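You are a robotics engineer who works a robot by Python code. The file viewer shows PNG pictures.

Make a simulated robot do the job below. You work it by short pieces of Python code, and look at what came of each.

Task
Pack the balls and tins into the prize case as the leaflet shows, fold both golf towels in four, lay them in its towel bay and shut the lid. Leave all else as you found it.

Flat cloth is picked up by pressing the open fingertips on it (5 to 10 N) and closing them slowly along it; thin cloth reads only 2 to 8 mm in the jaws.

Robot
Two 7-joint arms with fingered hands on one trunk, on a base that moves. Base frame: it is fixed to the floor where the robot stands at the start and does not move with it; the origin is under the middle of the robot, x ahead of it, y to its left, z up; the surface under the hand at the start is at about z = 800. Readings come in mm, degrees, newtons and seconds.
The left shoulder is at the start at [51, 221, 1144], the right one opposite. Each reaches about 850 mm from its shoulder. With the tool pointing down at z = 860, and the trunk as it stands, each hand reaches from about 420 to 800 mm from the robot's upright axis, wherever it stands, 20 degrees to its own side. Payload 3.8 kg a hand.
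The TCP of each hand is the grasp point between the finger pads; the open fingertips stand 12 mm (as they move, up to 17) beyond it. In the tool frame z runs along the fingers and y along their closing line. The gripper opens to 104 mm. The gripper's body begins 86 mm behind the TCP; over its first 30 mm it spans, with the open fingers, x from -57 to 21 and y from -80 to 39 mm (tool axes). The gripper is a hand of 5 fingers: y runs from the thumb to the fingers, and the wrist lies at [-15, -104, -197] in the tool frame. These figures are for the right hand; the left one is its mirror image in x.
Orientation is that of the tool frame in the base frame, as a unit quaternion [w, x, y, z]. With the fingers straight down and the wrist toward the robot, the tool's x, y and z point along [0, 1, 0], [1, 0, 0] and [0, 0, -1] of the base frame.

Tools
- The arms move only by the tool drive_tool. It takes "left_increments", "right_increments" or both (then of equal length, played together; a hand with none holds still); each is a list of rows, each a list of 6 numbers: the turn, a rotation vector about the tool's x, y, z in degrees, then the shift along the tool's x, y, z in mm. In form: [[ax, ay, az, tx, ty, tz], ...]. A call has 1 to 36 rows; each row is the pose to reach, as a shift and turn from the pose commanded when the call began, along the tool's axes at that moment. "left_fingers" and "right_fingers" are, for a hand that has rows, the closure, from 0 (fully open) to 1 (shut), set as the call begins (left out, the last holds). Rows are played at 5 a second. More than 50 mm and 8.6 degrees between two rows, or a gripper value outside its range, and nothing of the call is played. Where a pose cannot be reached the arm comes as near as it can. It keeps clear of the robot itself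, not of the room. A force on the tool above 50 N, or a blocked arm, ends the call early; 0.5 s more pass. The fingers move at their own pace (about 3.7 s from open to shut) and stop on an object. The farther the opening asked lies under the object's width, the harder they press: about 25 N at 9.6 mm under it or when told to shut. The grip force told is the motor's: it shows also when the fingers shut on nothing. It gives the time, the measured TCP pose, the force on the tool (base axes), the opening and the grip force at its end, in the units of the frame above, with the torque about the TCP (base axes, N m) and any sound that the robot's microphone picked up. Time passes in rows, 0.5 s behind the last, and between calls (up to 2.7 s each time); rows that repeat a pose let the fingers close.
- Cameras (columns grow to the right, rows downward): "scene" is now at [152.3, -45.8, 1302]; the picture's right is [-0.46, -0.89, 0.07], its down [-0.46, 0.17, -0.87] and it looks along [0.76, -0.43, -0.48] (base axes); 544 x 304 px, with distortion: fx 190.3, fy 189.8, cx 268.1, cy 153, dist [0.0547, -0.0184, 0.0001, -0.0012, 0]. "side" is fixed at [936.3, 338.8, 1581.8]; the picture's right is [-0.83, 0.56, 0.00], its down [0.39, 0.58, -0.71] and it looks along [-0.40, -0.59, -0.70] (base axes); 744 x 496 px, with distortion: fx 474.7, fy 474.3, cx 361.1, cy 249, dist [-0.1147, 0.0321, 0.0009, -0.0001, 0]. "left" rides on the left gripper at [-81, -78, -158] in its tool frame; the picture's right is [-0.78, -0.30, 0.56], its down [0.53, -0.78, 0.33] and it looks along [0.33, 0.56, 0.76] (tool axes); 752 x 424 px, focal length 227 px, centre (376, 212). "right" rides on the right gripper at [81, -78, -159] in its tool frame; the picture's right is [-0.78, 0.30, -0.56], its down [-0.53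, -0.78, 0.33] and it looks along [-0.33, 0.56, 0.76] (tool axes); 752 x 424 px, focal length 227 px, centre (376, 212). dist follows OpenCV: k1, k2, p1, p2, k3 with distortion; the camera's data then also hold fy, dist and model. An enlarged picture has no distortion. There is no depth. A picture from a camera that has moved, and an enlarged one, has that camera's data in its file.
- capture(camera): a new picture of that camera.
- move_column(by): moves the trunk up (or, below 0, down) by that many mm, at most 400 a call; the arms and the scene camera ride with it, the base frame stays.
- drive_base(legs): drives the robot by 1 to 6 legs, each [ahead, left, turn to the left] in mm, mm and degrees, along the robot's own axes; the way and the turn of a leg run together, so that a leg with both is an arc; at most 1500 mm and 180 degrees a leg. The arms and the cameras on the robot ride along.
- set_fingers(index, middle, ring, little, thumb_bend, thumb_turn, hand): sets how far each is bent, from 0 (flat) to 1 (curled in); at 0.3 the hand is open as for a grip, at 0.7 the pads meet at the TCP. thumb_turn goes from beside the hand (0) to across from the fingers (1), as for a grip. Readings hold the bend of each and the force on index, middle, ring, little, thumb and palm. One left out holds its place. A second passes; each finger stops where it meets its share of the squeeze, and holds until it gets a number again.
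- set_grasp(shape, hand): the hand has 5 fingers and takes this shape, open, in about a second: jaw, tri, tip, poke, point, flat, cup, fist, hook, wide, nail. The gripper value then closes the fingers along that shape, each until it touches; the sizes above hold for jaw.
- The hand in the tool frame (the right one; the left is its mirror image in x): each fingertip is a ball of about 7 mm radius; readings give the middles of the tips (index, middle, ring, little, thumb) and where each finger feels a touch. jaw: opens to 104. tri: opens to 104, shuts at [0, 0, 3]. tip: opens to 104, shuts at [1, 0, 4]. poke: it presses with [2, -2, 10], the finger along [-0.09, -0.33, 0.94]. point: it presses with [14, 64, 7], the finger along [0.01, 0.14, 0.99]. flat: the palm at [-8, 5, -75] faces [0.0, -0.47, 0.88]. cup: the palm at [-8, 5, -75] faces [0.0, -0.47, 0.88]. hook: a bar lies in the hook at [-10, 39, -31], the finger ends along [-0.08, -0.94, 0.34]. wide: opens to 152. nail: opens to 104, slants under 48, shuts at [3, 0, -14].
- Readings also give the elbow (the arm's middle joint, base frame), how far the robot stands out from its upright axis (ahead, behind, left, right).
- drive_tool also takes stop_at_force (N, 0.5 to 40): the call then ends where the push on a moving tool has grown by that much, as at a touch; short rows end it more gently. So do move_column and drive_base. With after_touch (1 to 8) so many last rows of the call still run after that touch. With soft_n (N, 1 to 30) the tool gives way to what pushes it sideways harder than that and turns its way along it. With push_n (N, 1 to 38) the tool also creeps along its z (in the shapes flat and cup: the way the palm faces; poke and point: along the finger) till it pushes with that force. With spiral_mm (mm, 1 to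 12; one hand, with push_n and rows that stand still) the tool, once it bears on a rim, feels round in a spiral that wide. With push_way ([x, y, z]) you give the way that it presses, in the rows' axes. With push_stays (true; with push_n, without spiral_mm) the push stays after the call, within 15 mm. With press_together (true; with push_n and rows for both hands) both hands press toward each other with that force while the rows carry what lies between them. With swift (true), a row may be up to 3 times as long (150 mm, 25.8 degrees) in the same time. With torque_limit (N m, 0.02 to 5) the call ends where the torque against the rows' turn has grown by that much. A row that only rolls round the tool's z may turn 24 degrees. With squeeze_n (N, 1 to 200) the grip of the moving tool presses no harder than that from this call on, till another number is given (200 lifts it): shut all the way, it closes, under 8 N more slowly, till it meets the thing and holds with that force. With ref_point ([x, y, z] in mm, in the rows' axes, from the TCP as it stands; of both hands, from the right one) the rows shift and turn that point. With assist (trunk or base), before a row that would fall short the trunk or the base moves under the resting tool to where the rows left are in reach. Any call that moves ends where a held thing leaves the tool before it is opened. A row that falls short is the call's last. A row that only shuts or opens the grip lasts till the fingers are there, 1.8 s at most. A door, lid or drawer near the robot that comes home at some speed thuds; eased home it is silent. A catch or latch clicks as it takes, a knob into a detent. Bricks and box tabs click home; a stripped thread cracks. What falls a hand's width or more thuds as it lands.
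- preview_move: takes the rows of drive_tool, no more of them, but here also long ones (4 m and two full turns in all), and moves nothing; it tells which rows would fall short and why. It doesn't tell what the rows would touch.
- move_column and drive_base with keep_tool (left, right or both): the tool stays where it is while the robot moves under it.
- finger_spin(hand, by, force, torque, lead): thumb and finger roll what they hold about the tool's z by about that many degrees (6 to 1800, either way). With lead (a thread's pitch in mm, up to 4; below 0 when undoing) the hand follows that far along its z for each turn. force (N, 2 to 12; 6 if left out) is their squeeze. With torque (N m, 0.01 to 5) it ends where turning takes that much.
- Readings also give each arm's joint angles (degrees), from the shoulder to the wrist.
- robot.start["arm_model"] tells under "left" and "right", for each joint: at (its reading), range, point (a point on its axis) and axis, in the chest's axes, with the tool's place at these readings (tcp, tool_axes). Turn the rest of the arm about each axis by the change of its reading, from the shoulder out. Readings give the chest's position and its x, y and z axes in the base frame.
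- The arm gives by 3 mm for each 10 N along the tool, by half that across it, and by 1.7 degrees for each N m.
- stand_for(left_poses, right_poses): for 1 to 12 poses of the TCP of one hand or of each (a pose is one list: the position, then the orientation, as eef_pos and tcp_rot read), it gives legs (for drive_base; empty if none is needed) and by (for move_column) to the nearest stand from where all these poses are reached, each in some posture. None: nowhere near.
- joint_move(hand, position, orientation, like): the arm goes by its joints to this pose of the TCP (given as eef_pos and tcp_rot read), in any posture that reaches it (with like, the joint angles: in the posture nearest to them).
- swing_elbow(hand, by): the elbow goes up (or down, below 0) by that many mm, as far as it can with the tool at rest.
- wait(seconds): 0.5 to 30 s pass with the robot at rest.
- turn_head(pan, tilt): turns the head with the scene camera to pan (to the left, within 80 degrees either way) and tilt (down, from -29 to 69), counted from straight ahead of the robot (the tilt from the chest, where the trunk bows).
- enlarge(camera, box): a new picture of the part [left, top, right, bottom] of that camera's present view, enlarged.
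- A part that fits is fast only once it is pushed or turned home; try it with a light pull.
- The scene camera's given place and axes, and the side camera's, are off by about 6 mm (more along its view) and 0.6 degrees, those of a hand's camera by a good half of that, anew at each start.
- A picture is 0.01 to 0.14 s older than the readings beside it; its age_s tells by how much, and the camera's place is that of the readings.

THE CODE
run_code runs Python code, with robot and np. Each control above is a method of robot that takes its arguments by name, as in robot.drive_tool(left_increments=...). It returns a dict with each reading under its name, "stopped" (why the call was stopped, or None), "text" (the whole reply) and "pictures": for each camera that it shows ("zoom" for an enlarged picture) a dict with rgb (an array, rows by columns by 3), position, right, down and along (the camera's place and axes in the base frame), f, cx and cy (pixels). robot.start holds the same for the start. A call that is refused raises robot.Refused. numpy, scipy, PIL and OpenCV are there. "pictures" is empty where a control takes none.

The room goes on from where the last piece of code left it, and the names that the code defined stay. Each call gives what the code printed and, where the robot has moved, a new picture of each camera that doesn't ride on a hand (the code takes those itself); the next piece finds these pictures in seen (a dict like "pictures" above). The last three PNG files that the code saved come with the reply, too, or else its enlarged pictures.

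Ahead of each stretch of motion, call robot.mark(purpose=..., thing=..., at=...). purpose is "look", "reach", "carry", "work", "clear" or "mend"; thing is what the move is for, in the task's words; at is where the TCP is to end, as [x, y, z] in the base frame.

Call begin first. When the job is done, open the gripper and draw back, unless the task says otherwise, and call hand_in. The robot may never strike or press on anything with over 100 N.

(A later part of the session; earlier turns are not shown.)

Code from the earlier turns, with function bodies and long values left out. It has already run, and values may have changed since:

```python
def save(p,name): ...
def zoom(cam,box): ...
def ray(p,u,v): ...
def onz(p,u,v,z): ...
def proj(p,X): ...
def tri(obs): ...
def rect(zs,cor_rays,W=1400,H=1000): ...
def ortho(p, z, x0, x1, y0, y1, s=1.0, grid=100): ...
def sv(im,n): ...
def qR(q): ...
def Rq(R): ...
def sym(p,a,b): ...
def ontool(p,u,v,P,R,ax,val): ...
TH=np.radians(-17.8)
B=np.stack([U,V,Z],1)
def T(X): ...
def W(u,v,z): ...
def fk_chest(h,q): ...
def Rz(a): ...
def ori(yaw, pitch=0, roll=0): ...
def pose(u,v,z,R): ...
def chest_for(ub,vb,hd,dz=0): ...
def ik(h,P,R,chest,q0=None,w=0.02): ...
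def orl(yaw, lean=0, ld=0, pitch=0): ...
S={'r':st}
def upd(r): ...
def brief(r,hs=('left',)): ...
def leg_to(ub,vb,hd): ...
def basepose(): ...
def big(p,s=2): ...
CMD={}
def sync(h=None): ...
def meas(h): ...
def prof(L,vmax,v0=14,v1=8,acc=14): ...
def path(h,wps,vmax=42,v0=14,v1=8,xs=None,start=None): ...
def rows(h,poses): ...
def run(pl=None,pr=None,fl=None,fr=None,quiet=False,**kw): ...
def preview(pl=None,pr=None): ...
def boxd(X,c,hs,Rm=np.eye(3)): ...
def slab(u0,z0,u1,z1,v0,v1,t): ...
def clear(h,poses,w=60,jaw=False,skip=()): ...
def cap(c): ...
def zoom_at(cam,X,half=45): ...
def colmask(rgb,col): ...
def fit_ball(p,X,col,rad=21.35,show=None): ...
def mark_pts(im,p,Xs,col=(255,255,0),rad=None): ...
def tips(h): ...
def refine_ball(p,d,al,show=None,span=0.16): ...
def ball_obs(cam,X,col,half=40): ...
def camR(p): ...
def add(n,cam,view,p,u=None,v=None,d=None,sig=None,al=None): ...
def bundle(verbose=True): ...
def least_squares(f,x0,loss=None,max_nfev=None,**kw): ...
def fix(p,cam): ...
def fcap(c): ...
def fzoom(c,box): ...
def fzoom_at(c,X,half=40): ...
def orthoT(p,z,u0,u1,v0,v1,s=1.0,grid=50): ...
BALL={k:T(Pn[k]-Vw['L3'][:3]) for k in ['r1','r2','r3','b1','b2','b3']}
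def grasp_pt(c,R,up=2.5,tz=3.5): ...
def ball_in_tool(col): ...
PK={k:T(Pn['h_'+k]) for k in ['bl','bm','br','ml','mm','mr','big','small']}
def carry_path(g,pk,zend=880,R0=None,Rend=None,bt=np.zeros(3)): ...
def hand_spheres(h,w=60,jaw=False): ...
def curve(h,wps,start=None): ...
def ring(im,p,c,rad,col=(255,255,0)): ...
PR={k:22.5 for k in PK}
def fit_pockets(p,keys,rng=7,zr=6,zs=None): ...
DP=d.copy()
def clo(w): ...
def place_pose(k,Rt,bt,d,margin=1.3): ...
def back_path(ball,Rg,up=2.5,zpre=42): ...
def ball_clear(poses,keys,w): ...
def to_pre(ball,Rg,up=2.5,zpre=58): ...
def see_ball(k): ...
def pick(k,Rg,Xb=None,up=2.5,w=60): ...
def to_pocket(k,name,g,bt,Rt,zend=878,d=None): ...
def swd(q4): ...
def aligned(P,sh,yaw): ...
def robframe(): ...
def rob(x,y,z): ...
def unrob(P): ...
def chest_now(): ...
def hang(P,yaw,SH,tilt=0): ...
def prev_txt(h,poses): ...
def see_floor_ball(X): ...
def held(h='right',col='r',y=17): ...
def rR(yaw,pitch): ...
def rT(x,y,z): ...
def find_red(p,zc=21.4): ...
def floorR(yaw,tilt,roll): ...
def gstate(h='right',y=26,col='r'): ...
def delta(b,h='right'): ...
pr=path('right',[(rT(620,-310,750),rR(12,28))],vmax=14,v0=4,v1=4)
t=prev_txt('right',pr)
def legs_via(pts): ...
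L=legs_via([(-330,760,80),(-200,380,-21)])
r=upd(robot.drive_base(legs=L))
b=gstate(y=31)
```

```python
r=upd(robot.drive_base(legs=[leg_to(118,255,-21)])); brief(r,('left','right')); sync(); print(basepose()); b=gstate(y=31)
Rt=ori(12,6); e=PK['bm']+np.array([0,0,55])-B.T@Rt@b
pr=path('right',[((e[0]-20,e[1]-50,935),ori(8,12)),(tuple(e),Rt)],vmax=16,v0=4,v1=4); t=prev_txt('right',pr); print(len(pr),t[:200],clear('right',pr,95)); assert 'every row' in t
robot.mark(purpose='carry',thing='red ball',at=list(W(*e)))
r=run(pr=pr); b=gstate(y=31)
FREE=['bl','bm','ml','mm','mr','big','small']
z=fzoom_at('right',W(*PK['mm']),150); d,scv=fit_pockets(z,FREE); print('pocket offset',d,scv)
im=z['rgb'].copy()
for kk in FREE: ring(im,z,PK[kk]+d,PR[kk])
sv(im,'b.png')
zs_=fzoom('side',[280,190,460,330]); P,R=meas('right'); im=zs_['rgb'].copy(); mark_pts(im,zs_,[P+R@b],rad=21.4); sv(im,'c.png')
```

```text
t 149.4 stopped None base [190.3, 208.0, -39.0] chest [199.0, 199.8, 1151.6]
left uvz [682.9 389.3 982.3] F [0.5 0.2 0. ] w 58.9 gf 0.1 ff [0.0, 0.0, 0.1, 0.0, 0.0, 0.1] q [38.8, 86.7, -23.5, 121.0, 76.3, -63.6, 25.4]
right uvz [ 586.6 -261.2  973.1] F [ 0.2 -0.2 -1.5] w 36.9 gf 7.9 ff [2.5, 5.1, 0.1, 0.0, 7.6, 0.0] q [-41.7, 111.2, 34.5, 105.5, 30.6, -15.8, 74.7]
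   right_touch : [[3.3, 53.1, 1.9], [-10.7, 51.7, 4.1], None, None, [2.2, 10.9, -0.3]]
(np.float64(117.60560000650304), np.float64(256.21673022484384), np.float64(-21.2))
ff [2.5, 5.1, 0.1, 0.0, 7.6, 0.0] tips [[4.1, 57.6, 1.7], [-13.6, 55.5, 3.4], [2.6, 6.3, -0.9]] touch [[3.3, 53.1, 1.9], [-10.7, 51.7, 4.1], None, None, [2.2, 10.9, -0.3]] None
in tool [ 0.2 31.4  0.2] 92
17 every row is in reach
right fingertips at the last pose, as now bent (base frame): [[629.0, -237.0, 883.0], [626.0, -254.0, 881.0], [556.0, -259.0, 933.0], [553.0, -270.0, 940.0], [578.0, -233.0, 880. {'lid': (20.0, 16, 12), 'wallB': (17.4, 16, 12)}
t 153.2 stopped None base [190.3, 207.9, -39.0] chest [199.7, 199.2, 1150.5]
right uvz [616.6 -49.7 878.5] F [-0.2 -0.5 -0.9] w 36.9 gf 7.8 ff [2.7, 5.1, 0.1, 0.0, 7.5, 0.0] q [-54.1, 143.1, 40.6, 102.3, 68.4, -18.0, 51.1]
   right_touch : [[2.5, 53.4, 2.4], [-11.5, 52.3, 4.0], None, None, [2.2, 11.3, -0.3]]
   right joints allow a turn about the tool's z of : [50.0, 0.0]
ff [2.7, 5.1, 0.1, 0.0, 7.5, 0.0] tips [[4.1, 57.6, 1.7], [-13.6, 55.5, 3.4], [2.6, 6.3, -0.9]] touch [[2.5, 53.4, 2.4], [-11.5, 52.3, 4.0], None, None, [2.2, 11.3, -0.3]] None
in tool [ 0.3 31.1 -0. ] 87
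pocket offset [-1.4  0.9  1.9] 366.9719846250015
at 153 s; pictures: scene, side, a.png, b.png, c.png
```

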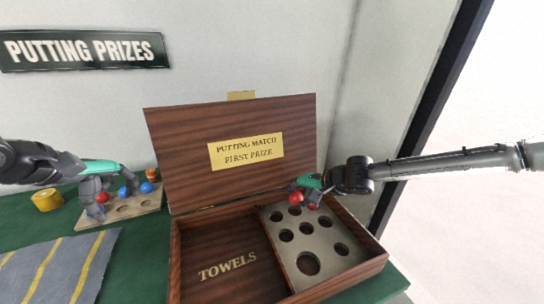

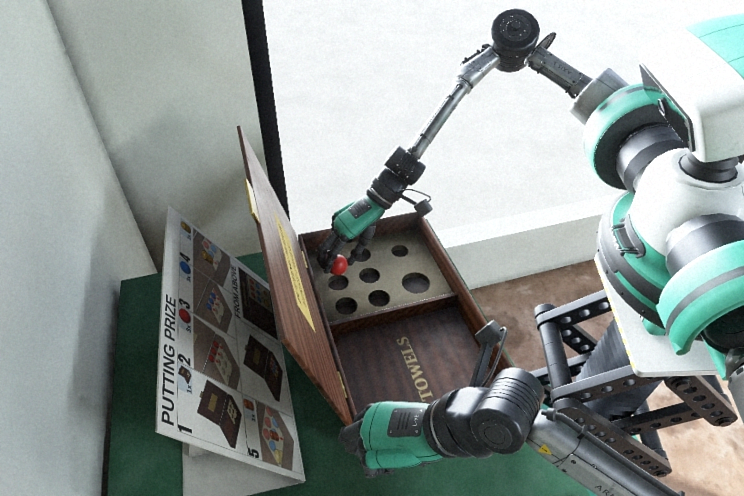

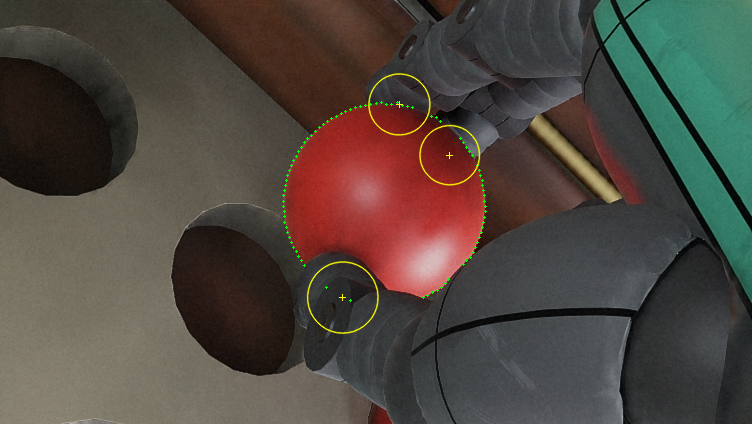

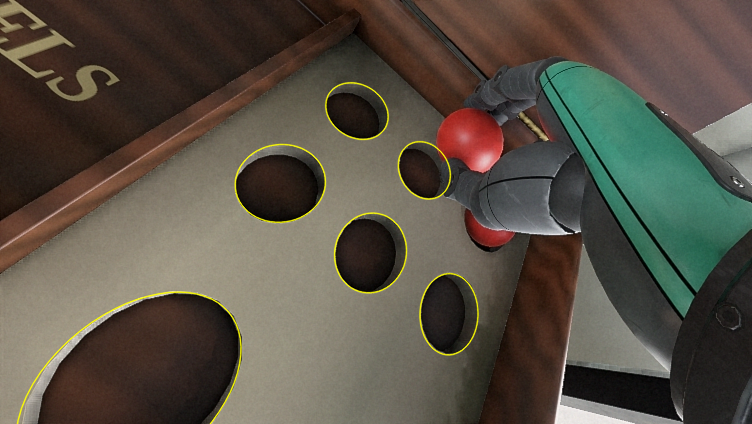

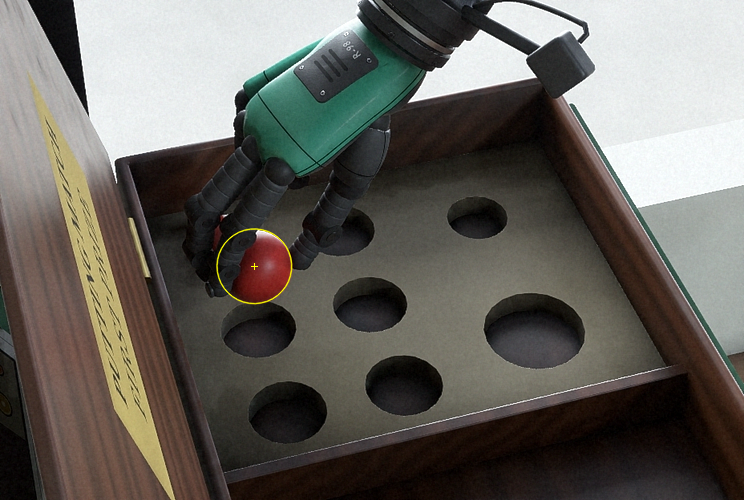

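```python
e=PK['bm']+d+np.array([0,0,13])-B.T@Rt@b
pr=path('right',[((e[0],e[1],e[2]+20),Rt),(tuple(e),Rt)],vmax=10,v0=5,v1=3); t=prev_txt('right',pr); print(len(pr),t[:100]); assert 'every row' in t
r=run(pr=pr,stop_at_force=3); print(r['right_fingertips'])
robot.mark(purpose='clear',thing='red ball',at=list(W(*e)))
r=upd(robot.set_fingers(index=0.29,middle=0.29,thumb_bend=0.70,hand='right')); brief(r,('right',)); print(r['right_fingertips'])
save(fzoom_at('right',W(*PK['bm']),70),'a.png'); save(fzoom('side',[280,190,460,330]),'b.png')
```

```text
5 every row is in reach
right fingertips at the last pose, as now bent (base frame): [[629.0, -236.0, 
t 155.3 stopped None base [190.3, 207.9, -39.0] chest [199.6, 199.3, 1150.6]
right uvz [614.7 -48.6 838.2] F [-0.2 -0.2 -0.7] w 36.9 gf 7.8 ff [2.5, 5.3, 0.1, 0.0, 7.5, 0.0] q [-62.1, 142.4, 43.9, 100.3, 57.1, -19.0, 57.6]
   right_touch : [[3.9, 53.0, 2.2], [-10.4, 51.4, 4.5], None, None, [2.0, 10.7, -0.3]]
   right joints allow a turn about the tool's z of : [30.0, 0.0]
[[4.1, 57.6, 1.7], [-13.6, 55.5, 3.4], [-25.2, -7.2, -55.8], [-36.2, -8.0, -61.4], [2.6, 6.3, -0.9]]
t 156.5 stopped None base [190.3, 207.9, -39.0] chest [199.6, 199.3, 1150.6]
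right uvz [615.1 -48.6 838.4] F [-0.4  0.1 -0.2] w 66.7 gf 0.2 ff [0.0, 0.0, 0.0, 0.0, 0.2, 0.0] q [-62.1, 142.5, 43.9, 100.2, 57.2, -19.0, 57.5]
   left_mean force : [0.4, -0.03, 0.16]
   right_mean force : [-0.04, 0.1, 0.39]
[[5.5, 61.5, 2.2], [-11.5, 62.6, 4.1], [-25.2, -7.2, -55.8], [-36.2, -8.0, -61.4], [-2.0, -19.5, 4.5]]
at 156 s; pictures: scene, side, a.png, b.png
```

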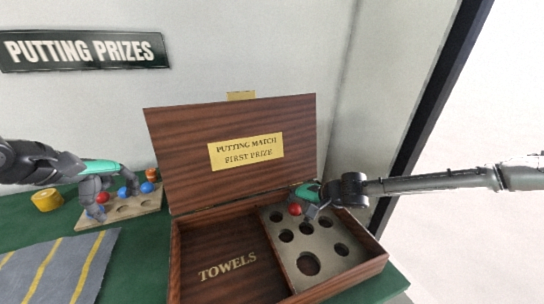

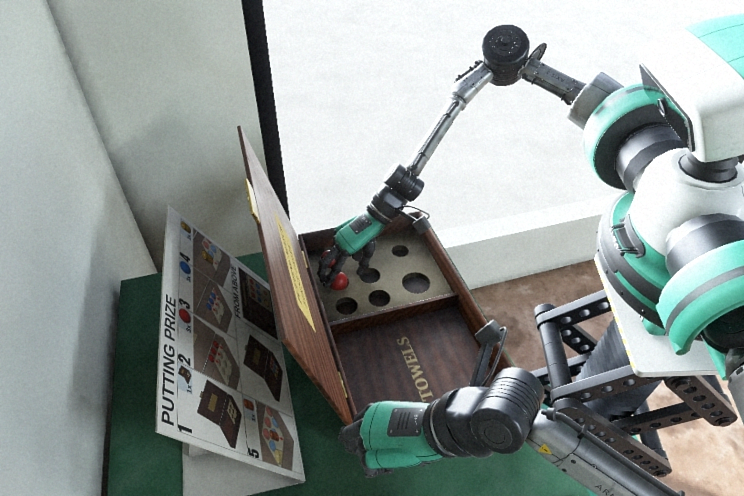

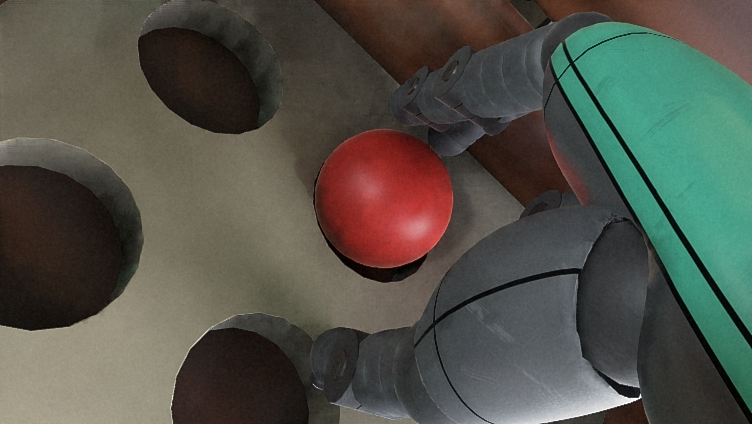

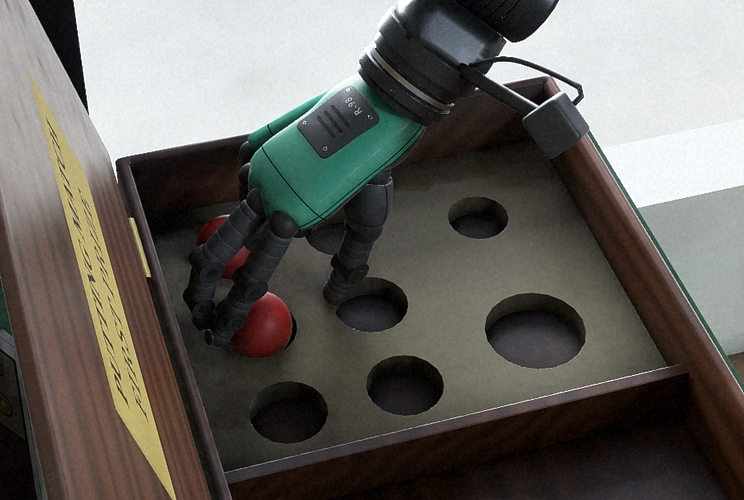

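```python
c=T(CMD['right'][0])
pr=path('right',[((c[0]-3,c[1],c[2]+60),None),((560,-170,990),ori(-5,8)),((500,-330,1060),ori(-25,10))],vmax=42,v0=10); t=prev_txt('right',pr); print(len(pr),t[:200]); assert 'every row' in t
robot.mark(purpose='clear',thing='red ball',at=list(pr[-1][0]))
r=run(pr=pr)
robot.mark(purpose='reach',thing='red ball',at=list(W(*BALL['r1'])))
r=upd(robot.move_column(by=-100)); brief(r,('left','right')); sync(); C,CA=chest_now(); print('shoulder',T(C+CA@np.array([39.7,221,0])),T(r['left_elbow']),T(r['right_elbow']),r['stands out'])
for n,u,v,z_,R in [('r1',936,540,825,ori(-20)),('b3',936,407,825,ori(-40)),('b2',936,473,825,ori(-40)),('b1',870,540,825,ori(-30)),('ytin',990,700,835,ori(15)),('otin',1021,404,835,ori(-25,5)),('bl',648,22,845,orl(-65,10)),('mr',578,-110,845,ori(-45)),('ml',578,22,845,ori(-45)),('big',489,3,850,ori(-45)),('small',490,-97,850,ori(-45))]:
    q,e,m,el=ik('left',W(u,v,z_),R,(C,CA)); print(n,q,round(e,1),round(m),el)
```

```text
13 every row is in reach
right fingertips at the last pose, as now bent (base frame): [[424.0, -505.0, 1069.0], [413.0, -518.0, 1067.0], [346.0, -474.0, 1113.0], [337.0, -481.0, 1120.0], [360.0, -456.0, 
t 159.6 stopped None base [190.3, 207.9, -39.0] chest [199.2, 199.8, 1152.0]
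right uvz [ 500.3 -330.1 1060.3] F [-0.2 -0.2 -0.5] w 51.1 gf 0.0 ff [0.1, 0.0, 0.0, 0.0, 0.0, 0.1] q [-18.1, 104.5, 32.7, 102.7, 81.3, -50.5, 31.8]
   right joints allow a turn about the tool's z of : [140.0, -120.0]
t 161.4 stopped None base [190.4, 207.8, -39.0] chest [230.6, 174.5, 1043.3]
left uvz [682.7 389.6 883.8] F [ 0.1 -0.2 -0.6] w 58.9 gf 0.1 ff [0.1, 0.0, 0.0, 0.0, 0.0, 0.1] q [44.1, 105.9, -24.4, 128.7, 87.1, -50.4, 27.8]
right uvz [ 499.6 -330.1  962.9] F [-0.3 -0.2 -0.5] w 51.1 gf 0.0 ff [0.0, 0.0, 0.0, 0.0, 0.1, 0.1] q [12.5, 95.9, 18.1, 110.4, 78.4, -59.0, 30.6]
shoulder [ 281.4  429.1 1032.1] [ 377.1  696.6 1104.9] [  47.2 -265.2 1068.9] [640.0, 360.0, 580.0, 580.0]
r1 [ 82.6  60.4 -48.3  51.7  77.1 -62.6 -15.1] 0.0 50 [515.9 599.2 984.5]
b3 [ 87.   49.1 -51.3  50.1  80.6 -65.8 -26.4] 0.0 48 [544.9 548.  980.7]
b2 [ 86.5  52.  -47.4  44.2  83.1 -68.3 -36. ] 0.0 42 [538.6 562.4 984.3]
b1 [ 61.8  72.8 -33.2  72.5  85.4 -63.6 -18.4] 0.0 51 [464.1 652.7 978.6]
ytin [100.5  49.1 -54.5  11.2  60.6 -50.3  -3.7] 24.2 9 [ 551.4  544.5 1027.8]
otin [100.8  29.3 -50.5  11.5  72.4 -52.2 -30.1] 10.3 9 [ 574.3  448.  1025.2]
bl [ 95.2  30.3 -77.4 103.8  55.2 -66.2  28.6] 0.0 40 [570.8 448.7 987.1]
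mr [105.3   1.2 -87.2  80.7  57.1 -72.3  59.9] 0.0 24 [ 546.   302.1 1028.2]
ml [105.4  27.  -87.5 111.6  57.1 -74.8  64.6] 0.0 32 [ 575.   430.  1029.2]
big [113.4  17.7 -92.9 118.   59.  -78.6  81.1] 0.0 26 [ 569.4  383.2 1066.1]
small [110.8  -0.2 -91.3  94.4  58.8 -77.1  75.3] 0.0 23 [ 542.1  295.9 1054.4]
at 161 s; pictures: scene, side
```

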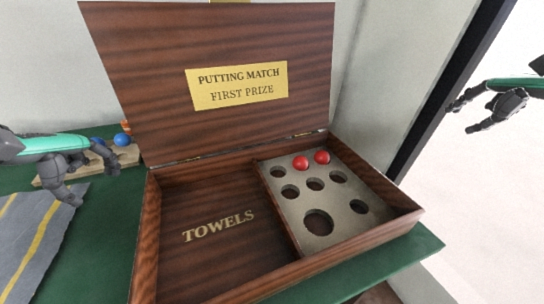

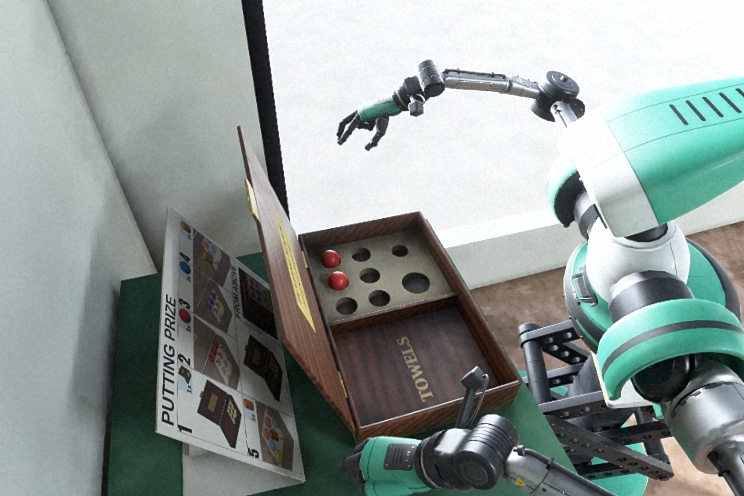

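```python
Rg=ori(-35); k='r1'; g=grasp_pt(BALL[k],Rg,up=-5)
pl=path('left',[((800,480,900),ori(-33)),((g[0]-10,g[1],g[2]+62),Rg)],vmax=42,v1=8); t=prev_txt('left',pl); print(len(pl),t[:100],clear('left',pl,60),ball_clear(pl,['r1','b1','b2','b3'],60)); assert 'every row' in t
robot.mark(purpose='reach',thing='red ball',at=list(W(*g)))
r=run(pl=pl,fl=clo(58)); print(r['left_fingertips'],T(r['left_elbow']))
Xb,n,im=see_ball(k); sv(im,'a.png')
for kk in ['b1','b2','b3']:
    try: see_ball(kk)
    except Exception as ex: print(kk,'hidden')
```

```text
10 every row is in reach
left fingertips at the last pose, as now bent (base frame): [[1062.0, 195.0, 8 {} {'r1': (34.6, 8, 13), 'b1': (34.9, 7, 14), 'b2': (39.3, 8, 10), 'b3': (82.9, 6, 10)}
t 163.8 stopped None base [190.3, 207.9, -39.0] chest [231.4, 173.6, 1043.0]
left uvz [926.8 538.7 884.6] F [0.3 0.2 0.5] w 58.0 gf 0.0 ff [0.1, 0.0, 0.0, 0.0, 0.1, 0.0] q [86.7, 52.2, -26.6, 42.3, 67.2, -80.3, -36.9]
   left joints allow a turn about the tool's z of : [10.0, -110.0]
[[-9.3, 35.7, 3.7], [9.0, 35.6, 4.5], [24.7, -6.1, -55.2], [36.5, -8.0, -61.2], [0.6, -37.1, 2.7]] [536.6 569.3 993. ]
r1 seen [935.2 539.6 825.8] expected [936.3 539.8 827. ] 117
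b1 seen [868.8 539.4 826. ] expected [870.6 540.1 826.2] 120
b2 seen [935.3 473.3 826.2] expected [936.5 473.5 826.9] 120
b3 seen [935.6 407.  825.9] expected [936.5 407.4 826.6] 120
at 164 s; pictures: scene, side, a.png
```

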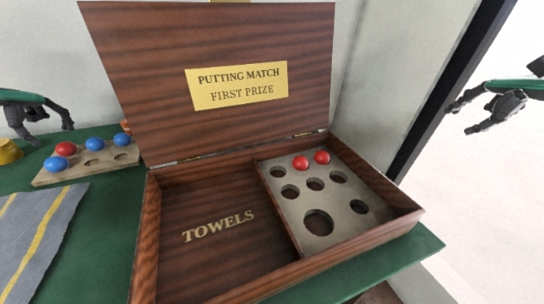

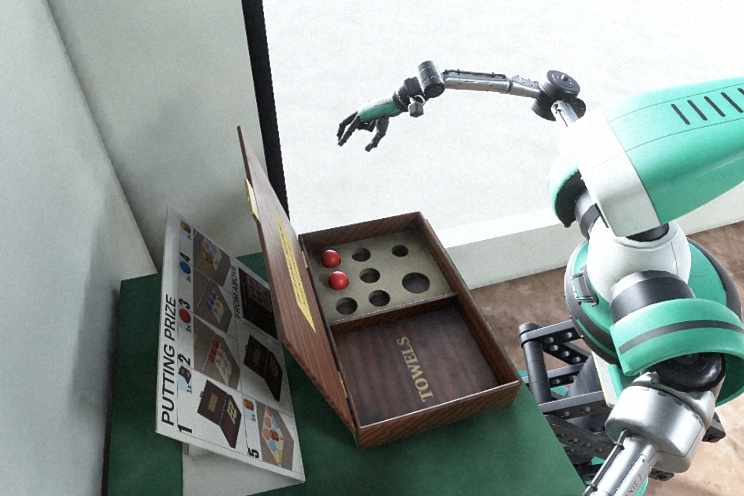

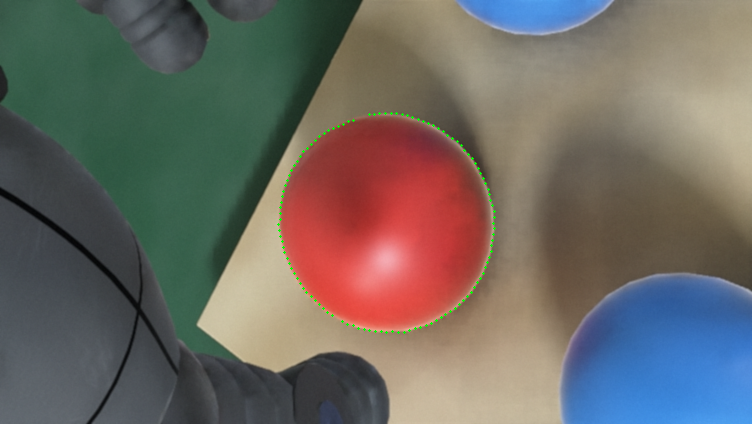

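```python
for kk in ['r1','b1','b2','b3']: BALL[kk]=BALL[kk]+np.array([-1.1,-0.3,-0.7])
NAME={'r':'red ball','b':'blue ball'}
def pick(k,Rg,w=None,up=-5):
    g=grasp_pt(BALL[k],Rg,up)
    pl=path('left',[((g[0]-1,g[1],g[2]+32),Rg),(g,Rg)],vmax=22,v0=8,v1=4)
    robot.mark(purpose='reach',thing=NAME[k[0]],at=list(W(*g)))
    r=run(pl=pl,fl=None if w is None else clo(w))
    assert np.linalg.norm(r['left_ft_force'])<3 and max(r['left_finger forces'])<1.5
    r=run(pl=[CMD['left']],fl=0.75,squeeze_n=8,quiet=True)
    b=gstate('left',0,k[0]); print('w',r['left_gripper_width'],'delta',delta(b,'left')); return g,b
g,bt=pick('r1',Rg)
```

```text
t 165.1 stopped None base [190.3, 207.9, -39.0] chest [230.0, 174.0, 1043.3]
left uvz [935.7 538.5 826.4] F [1.2 0.9 7. ] w 58.0 gf 0.0 ff [0.0, 3.1, 0.0, 0.1, 4.0, 0.1] q [81.7, 50.0, -25.2, 38.0, 67.9, -73.7, -41.2]
   left_touch : [None, [12.1, 34.9, 11.8], None, None, [-2.5, -41.7, 12.5]]
   left joints allow a turn about the tool's z of : [10.0, -110.0]
Traceback (most recent call last):
  File "code73", line 12, in <module>
    g,bt=pick('r1',Rg)
         ~~~~^^^^^^^^^
  File "code73", line 9, in pick
    assert np.linalg.norm(r['left_ft_force'])<3 and max(r['left_finger forces'])<1.5
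           ^^^^^^^^^^^^^^^^^^^^^^^^^^^^^^^^^^^^^^^^^^^^^^^^^^^^^^^^^^^^^^^^^^^^^^^^^
AssertionError
at 165 s; pictures: scene, side
```

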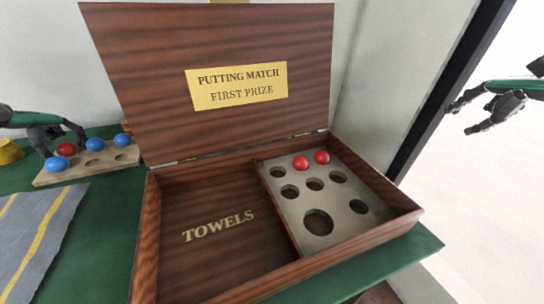

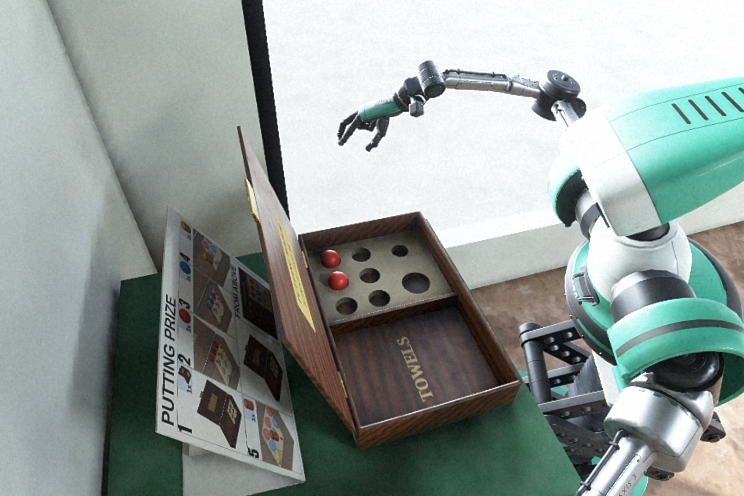

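```python
P,R=CMD['left']; c=T(P); g=(c[0],c[1],827.4)
r=run(pl=[(W(*g),R)])
r=run(pl=[CMD['left']],fl=0.75,squeeze_n=8,quiet=True)
bt=gstate('left',0,'r'); print('w',r['left_gripper_width'],'delta',delta(bt,'left'))
```

```text
t 165.5 stopped None base [190.3, 207.9, -39.0] chest [231.0, 174.0, 1042.9]
left uvz [935.6 538.5 826.5] F [0.8 0.5 4.5] w 58.0 gf 0.0 ff [0.0, 4.4, 0.1, 0.1, 0.1, 0.0] q [81.5, 50.2, -25.1, 38.7, 67.9, -73.9, -40.8]
   left_touch : [None, [12.1, 35.2, 11.6], None, None, None]
   left joints allow a turn about the tool's z of : [10.0, -110.0]
ff [5.6, 3.3, 0.1, 0.0, 7.3, 0.0] tips [[-8.8, 24.1, 3.8], [8.0, 21.9, 4.4], [0.6, -26.4, 3.0]] touch [[-9.1, 20.8, 6.5], [9.0, 17.9, 4.3], None, None, [-1.7, -22.6, 2.5]] None
in tool [ 0.2  0.3 -0.7] 87
w 35.6 delta 4.213902693656715
at 167 s; pictures: scene, side, a.png
```

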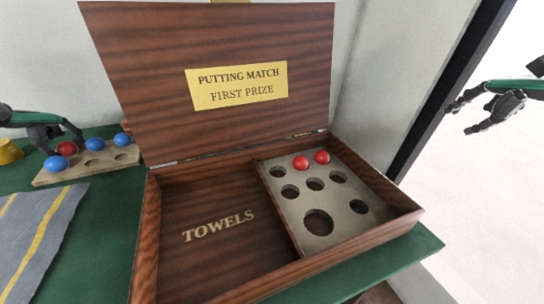

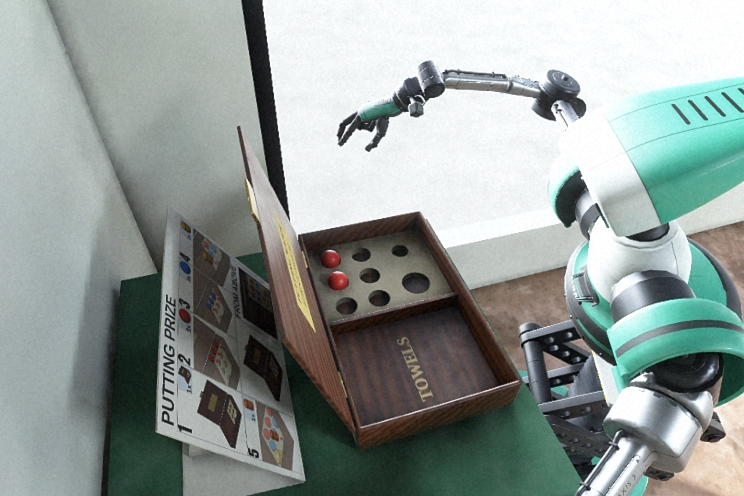

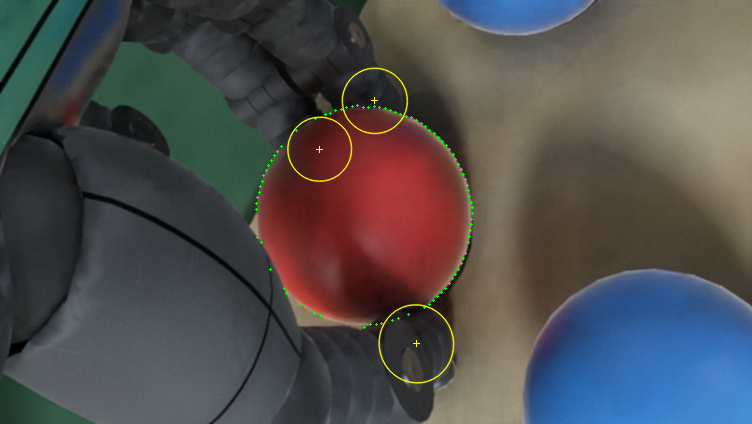

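```python
def carry2(g,pk,bt,Rend,zend=878,vmax=28):
    e=np.array([pk[0],pk[1],zend])-B.T@Rend@bt*np.array([1,1,0])
    return path('left',[((700,max(425,g[1]-70),915),ori(-45)),((612,260,930),Rend),((e[0]-10,e[1]+50,915),Rend),(tuple(e),Rend)],vmax=vmax,v0=12,v1=7)
def lift_check(k,g):
    robot.mark(purpose='carry',thing=NAME[k[0]],at=list(W(g[0]-14,g[1],g[2]+52)))
    r=run(pl=path('left',[((g[0]-2,g[1],g[2]+28),None),((g[0]-14,g[1],g[2]+52),None)],vmax=16,v0=6,v1=12),quiet=True)
    b=gstate('left',0,k[0]); print('delta',delta(b,'left'),'F',r['left_ft_force']); return b
def to_pocket(pk,k,g,bt,Rt):
    pl=carry2(g,PK[pk]+DP,bt,Rt); t=prev_txt('left',pl); print(len(pl),t[:22],clear('left',pl,38)); assert 'every row' in t
    robot.mark(purpose='carry',thing=NAME[k[0]],at=list(W(PK[pk][0],PK[pk][1],842)))
    r=run(pl=pl); print('elbow',T(r['left_elbow']))
    bt=gstate('left',0,k[0]); print('delta',delta(bt,'left'))
    z=fzoom_at('left',W(*PK[pk]),150); d,scv=fit_pockets(z,FREE); print('pocket offset',d,scv)
    im=z['rgb'].copy()
    for kk in FREE: ring(im,z,PK[kk]+d,PR[kk])
    sv(im,'b.png'); return bt,d
FREE=['bl','ml','mm','mr','big','small']
bt=lift_check('r1',g); assert delta(bt,'left')>1.5
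Rt=orl(-60,9)
bt,d=to_pocket('bl','r1',g,bt,Rt)
```

```text
ff [4.5, 3.3, 0.1, 0.1, 7.7, 0.0] tips [[-8.6, 22.7, 4.0], [8.0, 21.9, 4.4], [1.1, -28.0, 2.7]] touch [[-7.0, 18.1, 3.1], [7.1, 17.1, 3.1], None, None, [0.3, -22.7, 1.8]] None
in tool [ 0.2  0.3 -0. ] 92
delta 3.490638980399031 F [0.6, 0.4, -0.6]
28 every row is in reach
 {'lid': (16.8, 27, 18), 'wallB': (18.4, 27, 12), 'wallL': (38.3, 16, 14)}
t 174.4 stopped None base [190.3, 207.9, -39.0] chest [231.3, 173.8, 1042.7]
left uvz [651.3  20.9 876.5] F [-0.1  0.4 -0.4] w 31.9 gf 7.5 ff [4.0, 2.6, 0.0, 0.0, 6.5, 0.1] q [78.9, 20.8, -53.7, 103.3, 43.1, -84.2, 22.0]
   left_touch : [[-8.1, 17.8, 1.7], [5.9, 16.1, 0.7], None, None, [-1.0, -20.8, 0.6]]
   left joints allow a turn about the tool's z of : [120.0, -60.0]
elbow [551.7 411.1 916.8]
ff [4.0, 2.6, 0.0, 0.0, 6.5, 0.1] tips [[-8.4, 22.1, 4.7], [8.9, 20.7, 2.7], [-0.2, -26.0, 2.9]] touch [[-8.1, 17.8, 1.7], [5.9, 16.1, 0.7], None, None, [-1.0, -20.8, 0.6]] None
in tool [-0.9  0.3 -2.3] 90
delta 5.552888562253861
pocket offset [ 3.  -0.8 -4.3] 312.3278200312916
at 174 s; pictures: scene, side, a.png, b.png
```

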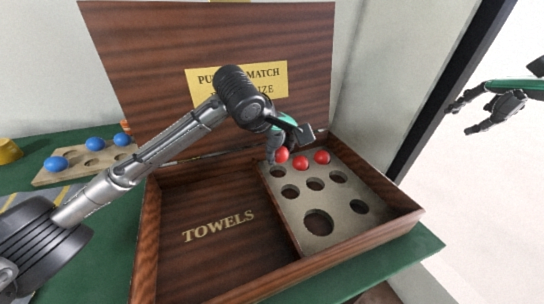

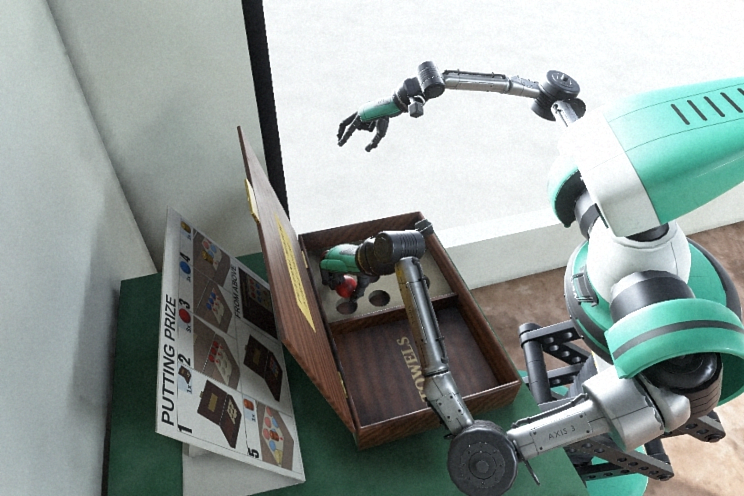

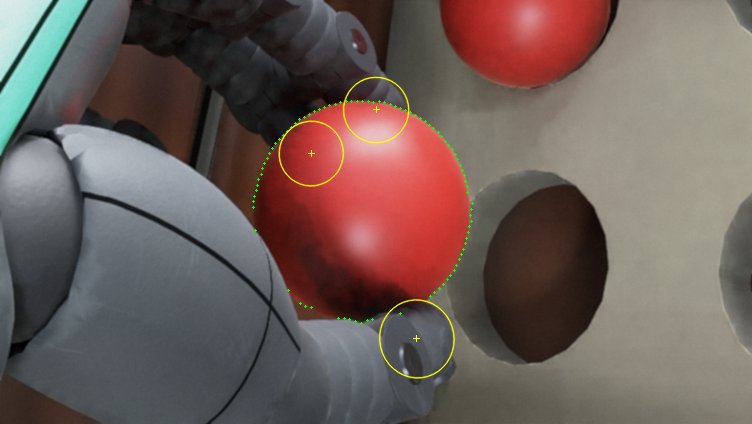

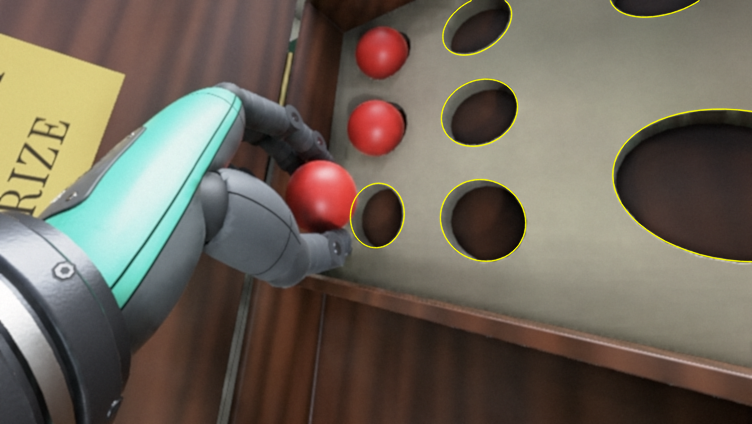

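```python
r=upd(robot.swing_elbow(hand='left',by=120)); print(T(r['left_elbow']),T(r['left_eef_pos']),r['left_joint angles'])
bt=gstate('left',0,'r'); z=fzoom_at('left',W(*PK['bl']),150); d,scv=fit_pockets(z,FREE); print('pocket offset',d,scv)
def place(pk,k,Rt,bt,d,w=48):
    c=PK[pk]+d; Rt_=B.T@Rt
    low=min((Rt_@(np.array(p)-bt))[2] for p in [(-2.5,-37,12.5),(0,-26,11),(12,31,11.8),(-10,31,11.5)])
    e=np.array([c[0],c[1],c[2]+2.5-low])-Rt_@bt; print('ball above foam',2.5-low,clear('left',[(W(*(e-d)),Rt)],w))
    robot.mark(purpose='carry',thing=NAME[k[0]],at=list(W(*e)))
    r=run(pl=path('left',[((e[0],e[1],e[2]+18),Rt),(tuple(e),Rt)],vmax=16,v0=8,v1=4))
    assert np.linalg.norm(r['left_ft_force'])<3
    robot.mark(purpose='clear',thing=NAME[k[0]],at=list(W(*e)))
    r=run(pl=[CMD['left']],fl=clo(w)); print('elbow',T(r['left_elbow']))
    save(fzoom_at('left',W(*PK[pk]),80),'a.png'); save(fzoom('side',[280,190,460,330]),'b.png'); FREE.remove(pk)
place('bl','r1',Rt,bt,d)
```

```text
[ 574.7  447.2 1032.1] [651.5  21.1 876.6] [105.7, 30.4, -83.9, 103.3, 60.7, -65.6, 36.9]
ff [4.0, 2.7, 0.0, 0.1, 6.5, 0.1] tips [[-8.4, 22.1, 4.7], [8.9, 20.7, 2.7], [-0.2, -26.0, 2.9]] touch [[-7.6, 18.0, 2.3], [6.4, 16.2, 0.4], None, None, [-0.4, -21.1, 1.1]] None
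in tool [-0.9  0.6 -2. ] 93
pocket offset [ 3.2 -1.1 -4.2] 309.4752480293416
ball above foam 19.959803533327058 {'lid': (10.7, 0, 18), 'wallB': (9.2, 0, 18), 'table': (31.8, 0, 14)}
t 176.9 stopped None base [190.3, 207.9, -39.0] chest [231.5, 173.8, 1042.2]
left uvz [650.8  21.9 839.9] F [0.1 0.  0.5] w 31.9 gf 8.0 ff [4.6, 1.9, 0.1, 0.1, 6.9, 0.0] q [103.4, 30.9, -87.0, 103.9, 56.8, -62.3, 39.0]
   left_touch : [[-8.5, 17.5, 1.8], [5.6, 17.0, 2.4], None, None, [-1.1, -21.3, 2.0]]
   left joints allow a turn about the tool's z of : [130.0, -160.0]
t 178.4 stopped None base [190.3, 207.9, -39.0] chest [231.5, 173.7, 1042.2]
left uvz [650.9  21.7 840.1] F [ 0.7 -0.2  2.6] w 50.5 gf 0.1 ff [0.1, 0.0, 0.1, 0.1, 2.4, 0.0] q [103.5, 30.8, -87.0, 103.8, 56.9, -62.4, 38.9]
   left_mean force : [0.39, -0.47, 1.36]
   left_touch : [None, None, None, None, [-3.8, -40.6, 11.1]]
   right_mean force : [-0.38, -0.16, -0.49]
   left joints allow a turn about the tool's z of : [130.0, -160.0]
elbow [ 575.4  448.5 1019. ]
at 178 s; pictures: scene, side, a.png, b.png
```

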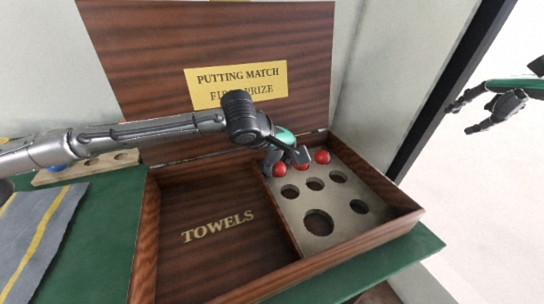

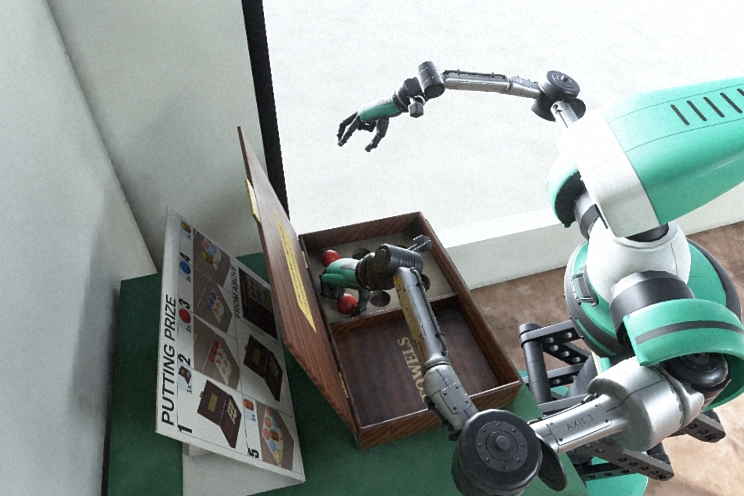

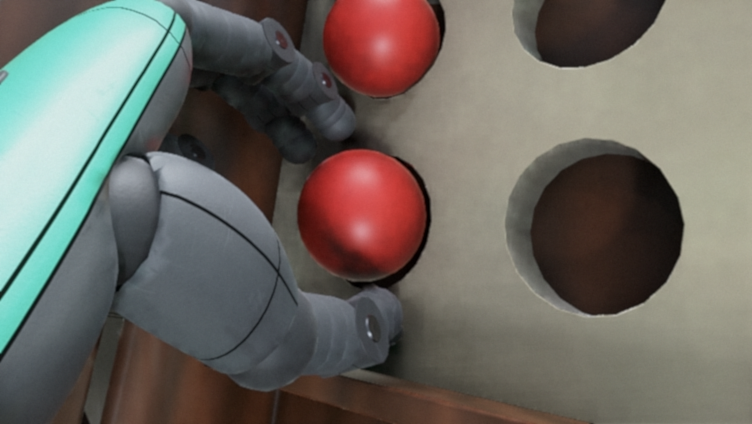

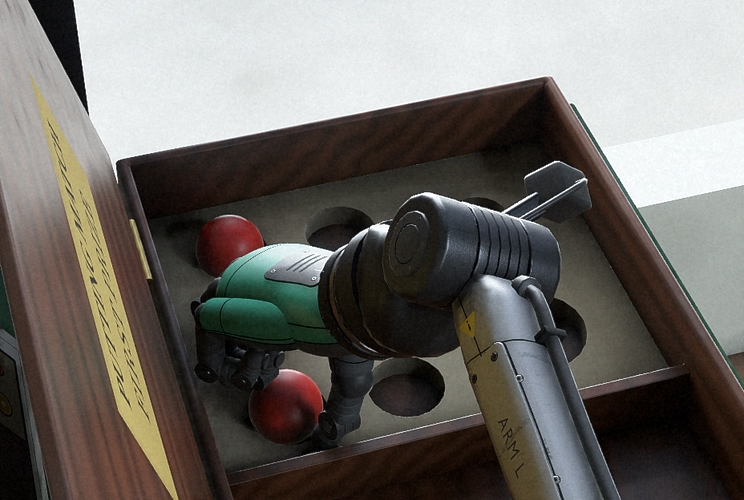

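```python
def to_pre(k,Rg,zpre=60):
    g=grasp_pt(BALL[k],Rg,-2.0); c=T(CMD['left'][0])
    wps=[((c[0]-2,c[1]+2,c[2]+48),None),((min(c[0]-10,625),c[1]+70,925),None),((612,275,935),ori(-48)),((705,max(435,g[1]-50),922),Rg),((g[0]-10,g[1],g[2]+zpre),Rg)]
    pl=path('left',wps,vmax=46,v0=12,v1=10); t=prev_txt('left',pl); print(len(pl),t[:22],clear('left',pl,50)); assert 'every row' in t
    robot.mark(purpose='reach',thing=NAME[k[0]],at=list(W(*g)))
    r=run(pl=pl); print('elbow',T(r['left_elbow']))
    Xb,n,im=see_ball(k)
    if n>60 and np.linalg.norm(Xb-BALL[k])<6: BALL[k]=Xb
Rg=ori(-42); print(clear('left',[(W(*grasp_pt(BALL['b3'],Rg,-2)),Rg)],58),ball_clear([(W(*grasp_pt(BALL['b3'],Rg,-2)),Rg)],['b2','b1'],58))
to_pre('b3',Rg)
a=fcap('left'); save(a,'a.png')
ZO1=fzoom_at('left',W(1021,404,830),45); save(ZO1,'b.png')
```

```text
{'table': (16.4, 0, 10)} {'b2': (21.1, 0, 15), 'b1': (85.2, 0, 15)}
19 every row is in reach
 {'lid': (11.7, 0, 18), 'leaflet': (39.8, 17, 7), 'wallB': (13.1, 0, 12)}
t 182.7 stopped None base [190.3, 207.9, -39.0] chest [231.8, 173.6, 1041.7]
left uvz [926.1 406.9 884.8] F [ 0.1  0.1 -0.1] w 47.7 gf 0.0 ff [0.0, 0.1, 0.1, 0.0, 0.0, 0.0] q [106.1, 54.3, -78.0, 52.5, 98.1, -65.5, -25.8]
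   left joints allow a turn about the tool's z of : [20.0, -120.0]
elbow [ 542.4  563.7 1034.9]
b3 seen [936.2 407.2 826.1] expected [935.4 407.1 825.9] 117
at 183 s; pictures: scene, side, a.png, b.png
```

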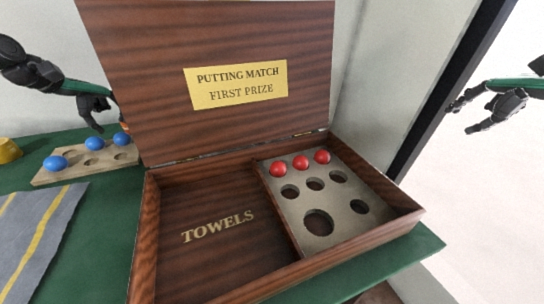

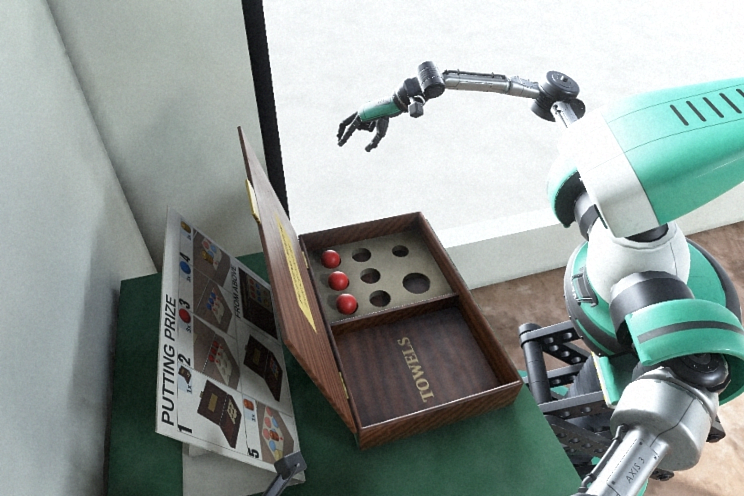

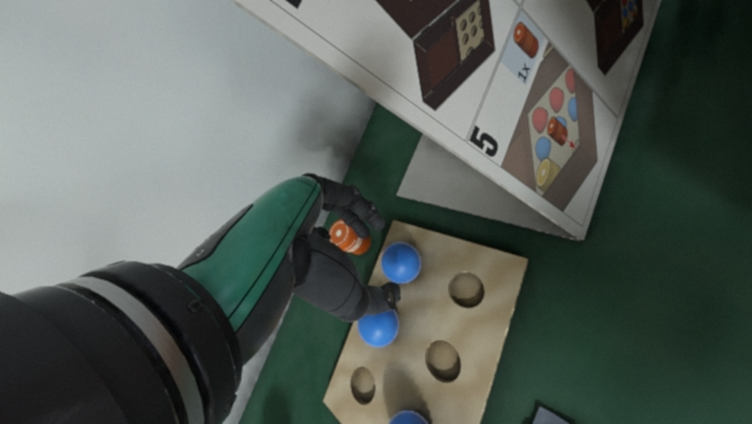

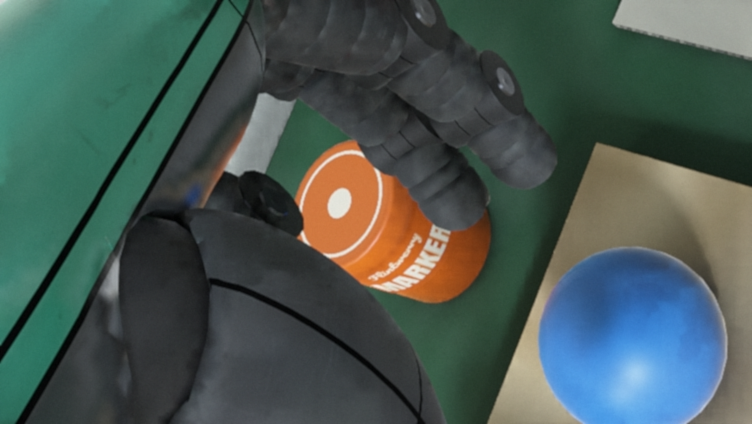

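```python
def err(h): return T(CMD[h][0]-meas(h)[0])
def pick(k,Rg,w=58,ztcp=828.0):
    g=np.array([BALL[k][0],BALL[k][1],ztcp])+err('left'); g=tuple(g)
    pl=path('left',[((g[0]-1,g[1],g[2]+32),Rg),(g,Rg)],vmax=20,v0=8,v1=4)
    robot.mark(purpose='reach',thing=NAME[k[0]],at=list(W(*g)))
    r=run(pl=pl,fl=clo(w))
    assert np.linalg.norm(r['left_ft_force'])<4
    r=run(pl=[CMD['left']],fl=0.75,squeeze_n=8,quiet=True)
    b=gstate('left',0,k[0]); print('w',r['left_gripper_width'],'delta',delta(b,'left')); return g,b
def place(pk,k,Rt,bt,d,w=48):
    c=PK[pk]+d; Rt_=B.T@Rt
    low=min((Rt_@(np.array(p)-bt))[2] for p in [(-3,-40,12),(0,-26,11),(12,31,11.8),(-10,31,11.5)])
    e=np.array([c[0],c[1],c[2]+5.5-low])-Rt_@bt+err('left'); print('ball above foam',2.5-low,clear('left',[(W(*(e-d)),Rt)],w))
    robot.mark(purpose='carry',thing=NAME[k[0]],at=list(W(*e)))
    r=run(pl=path('left',[((e[0],e[1],e[2]+18),Rt),(tuple(e),Rt)],vmax=16,v0=8,v1=4))
    assert np.linalg.norm(r['left_ft_force'])<3
    robot.mark(purpose='clear',thing=NAME[k[0]],at=list(W(*e)))
    r=run(pl=[CMD['left']],fl=clo(w)); print('elbow',T(r['left_elbow']))
    save(fzoom_at('left',W(*PK[pk]),80),'a.png'); save(fzoom('side',[280,190,460,330]),'b.png'); FREE.remove(pk)
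g,bt=pick('b3',Rg); assert delta(bt,'left')>1.5
bt=lift_check('b3',g); assert delta(bt,'left')>1.5
Rt=ori(-45,0)
bt,d=to_pocket('mr','b3',g,bt,Rt)
```

```text
t 183.9 stopped None base [190.3, 207.9, -39.0] chest [231.9, 173.5, 1041.7]
left uvz [936.  407.1 827.2] F [0.  0.2 0. ] w 56.4 gf 0.1 ff [0.0, 0.0, 0.0, 0.0, 0.0, 0.0] q [99.5, 52.2, -76.6, 48.5, 99.0, -60.2, -29.7]
   left joints allow a turn about the tool's z of : [10.0, -110.0]
ff [4.0, 2.7, 0.0, 0.1, 6.4, 0.0] tips [[-7.9, 25.8, 4.9], [9.4, 25.4, 3.0], [-0.9, -24.9, 2.0]] touch [[-7.1, 20.9, 2.3], [7.7, 20.3, 1.9], None, None, [-0.5, -19.8, 0.8]] None
in tool [-0.2  2.5 -0.8] 95
w 38.1 delta 3.824436804332164
ff [3.8, 2.5, 0.1, 0.0, 6.4, 0.0] tips [[-8.5, 25.6, 3.4], [9.4, 25.4, 3.0], [-0.2, -26.1, 2.7]] touch [[-8.0, 20.9, 3.1], [6.0, 20.2, 1.3], None, None, [0.1, -19.9, 1.7]] None
in tool [0.3 2.4 0.1] 98
delta 2.814593223973074 F [-0.1, 0.2, -0.5]
31 every row is in reach
 {'lid': (35.4, 11, 11), 'leaflet': (37.6, 0, 7), 'wallL': (37.4, 12, 10), 'wallR': (15.7, 30, 9)}
t 193.0 stopped None base [190.3, 207.9, -39.0] chest [231.3, 173.4, 1043.1]
left uvz [ 579.8 -109.1  877. ] F [ 0.3  0.1 -0.3] w 36.6 gf 8.0 ff [3.9, 2.6, 0.0, 0.0, 6.6, 0.1] q [109.3, 1.5, -86.1, 80.7, 61.2, -73.7, 59.0]
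   left_touch : [[-8.6, 21.3, 3.2], [6.1, 20.3, 2.3], None, None, [0.7, -20.0, 2.7]]
   left joints allow a turn about the tool's z of : [90.0, -60.0]
elbow [ 547.4  303.7 1049.1]
ff [3.9, 2.6, 0.0, 0.0, 6.6, 0.1] tips [[-8.5, 25.6, 3.4], [9.4, 25.4, 3.0], [-0.2, -26.1, 2.7]] touch [[-8.6, 21.3, 3.2], [6.1, 20.3, 2.3], None, None, [0.7, -20.0, 2.7]] None
in tool [0.4 2.6 0. ] 95
delta 2.925379920716828
pocket offset [ 2.6  0.7 -4.4] 241.9809152106918
at 193 s; pictures: scene, side, a.png, b.png
```

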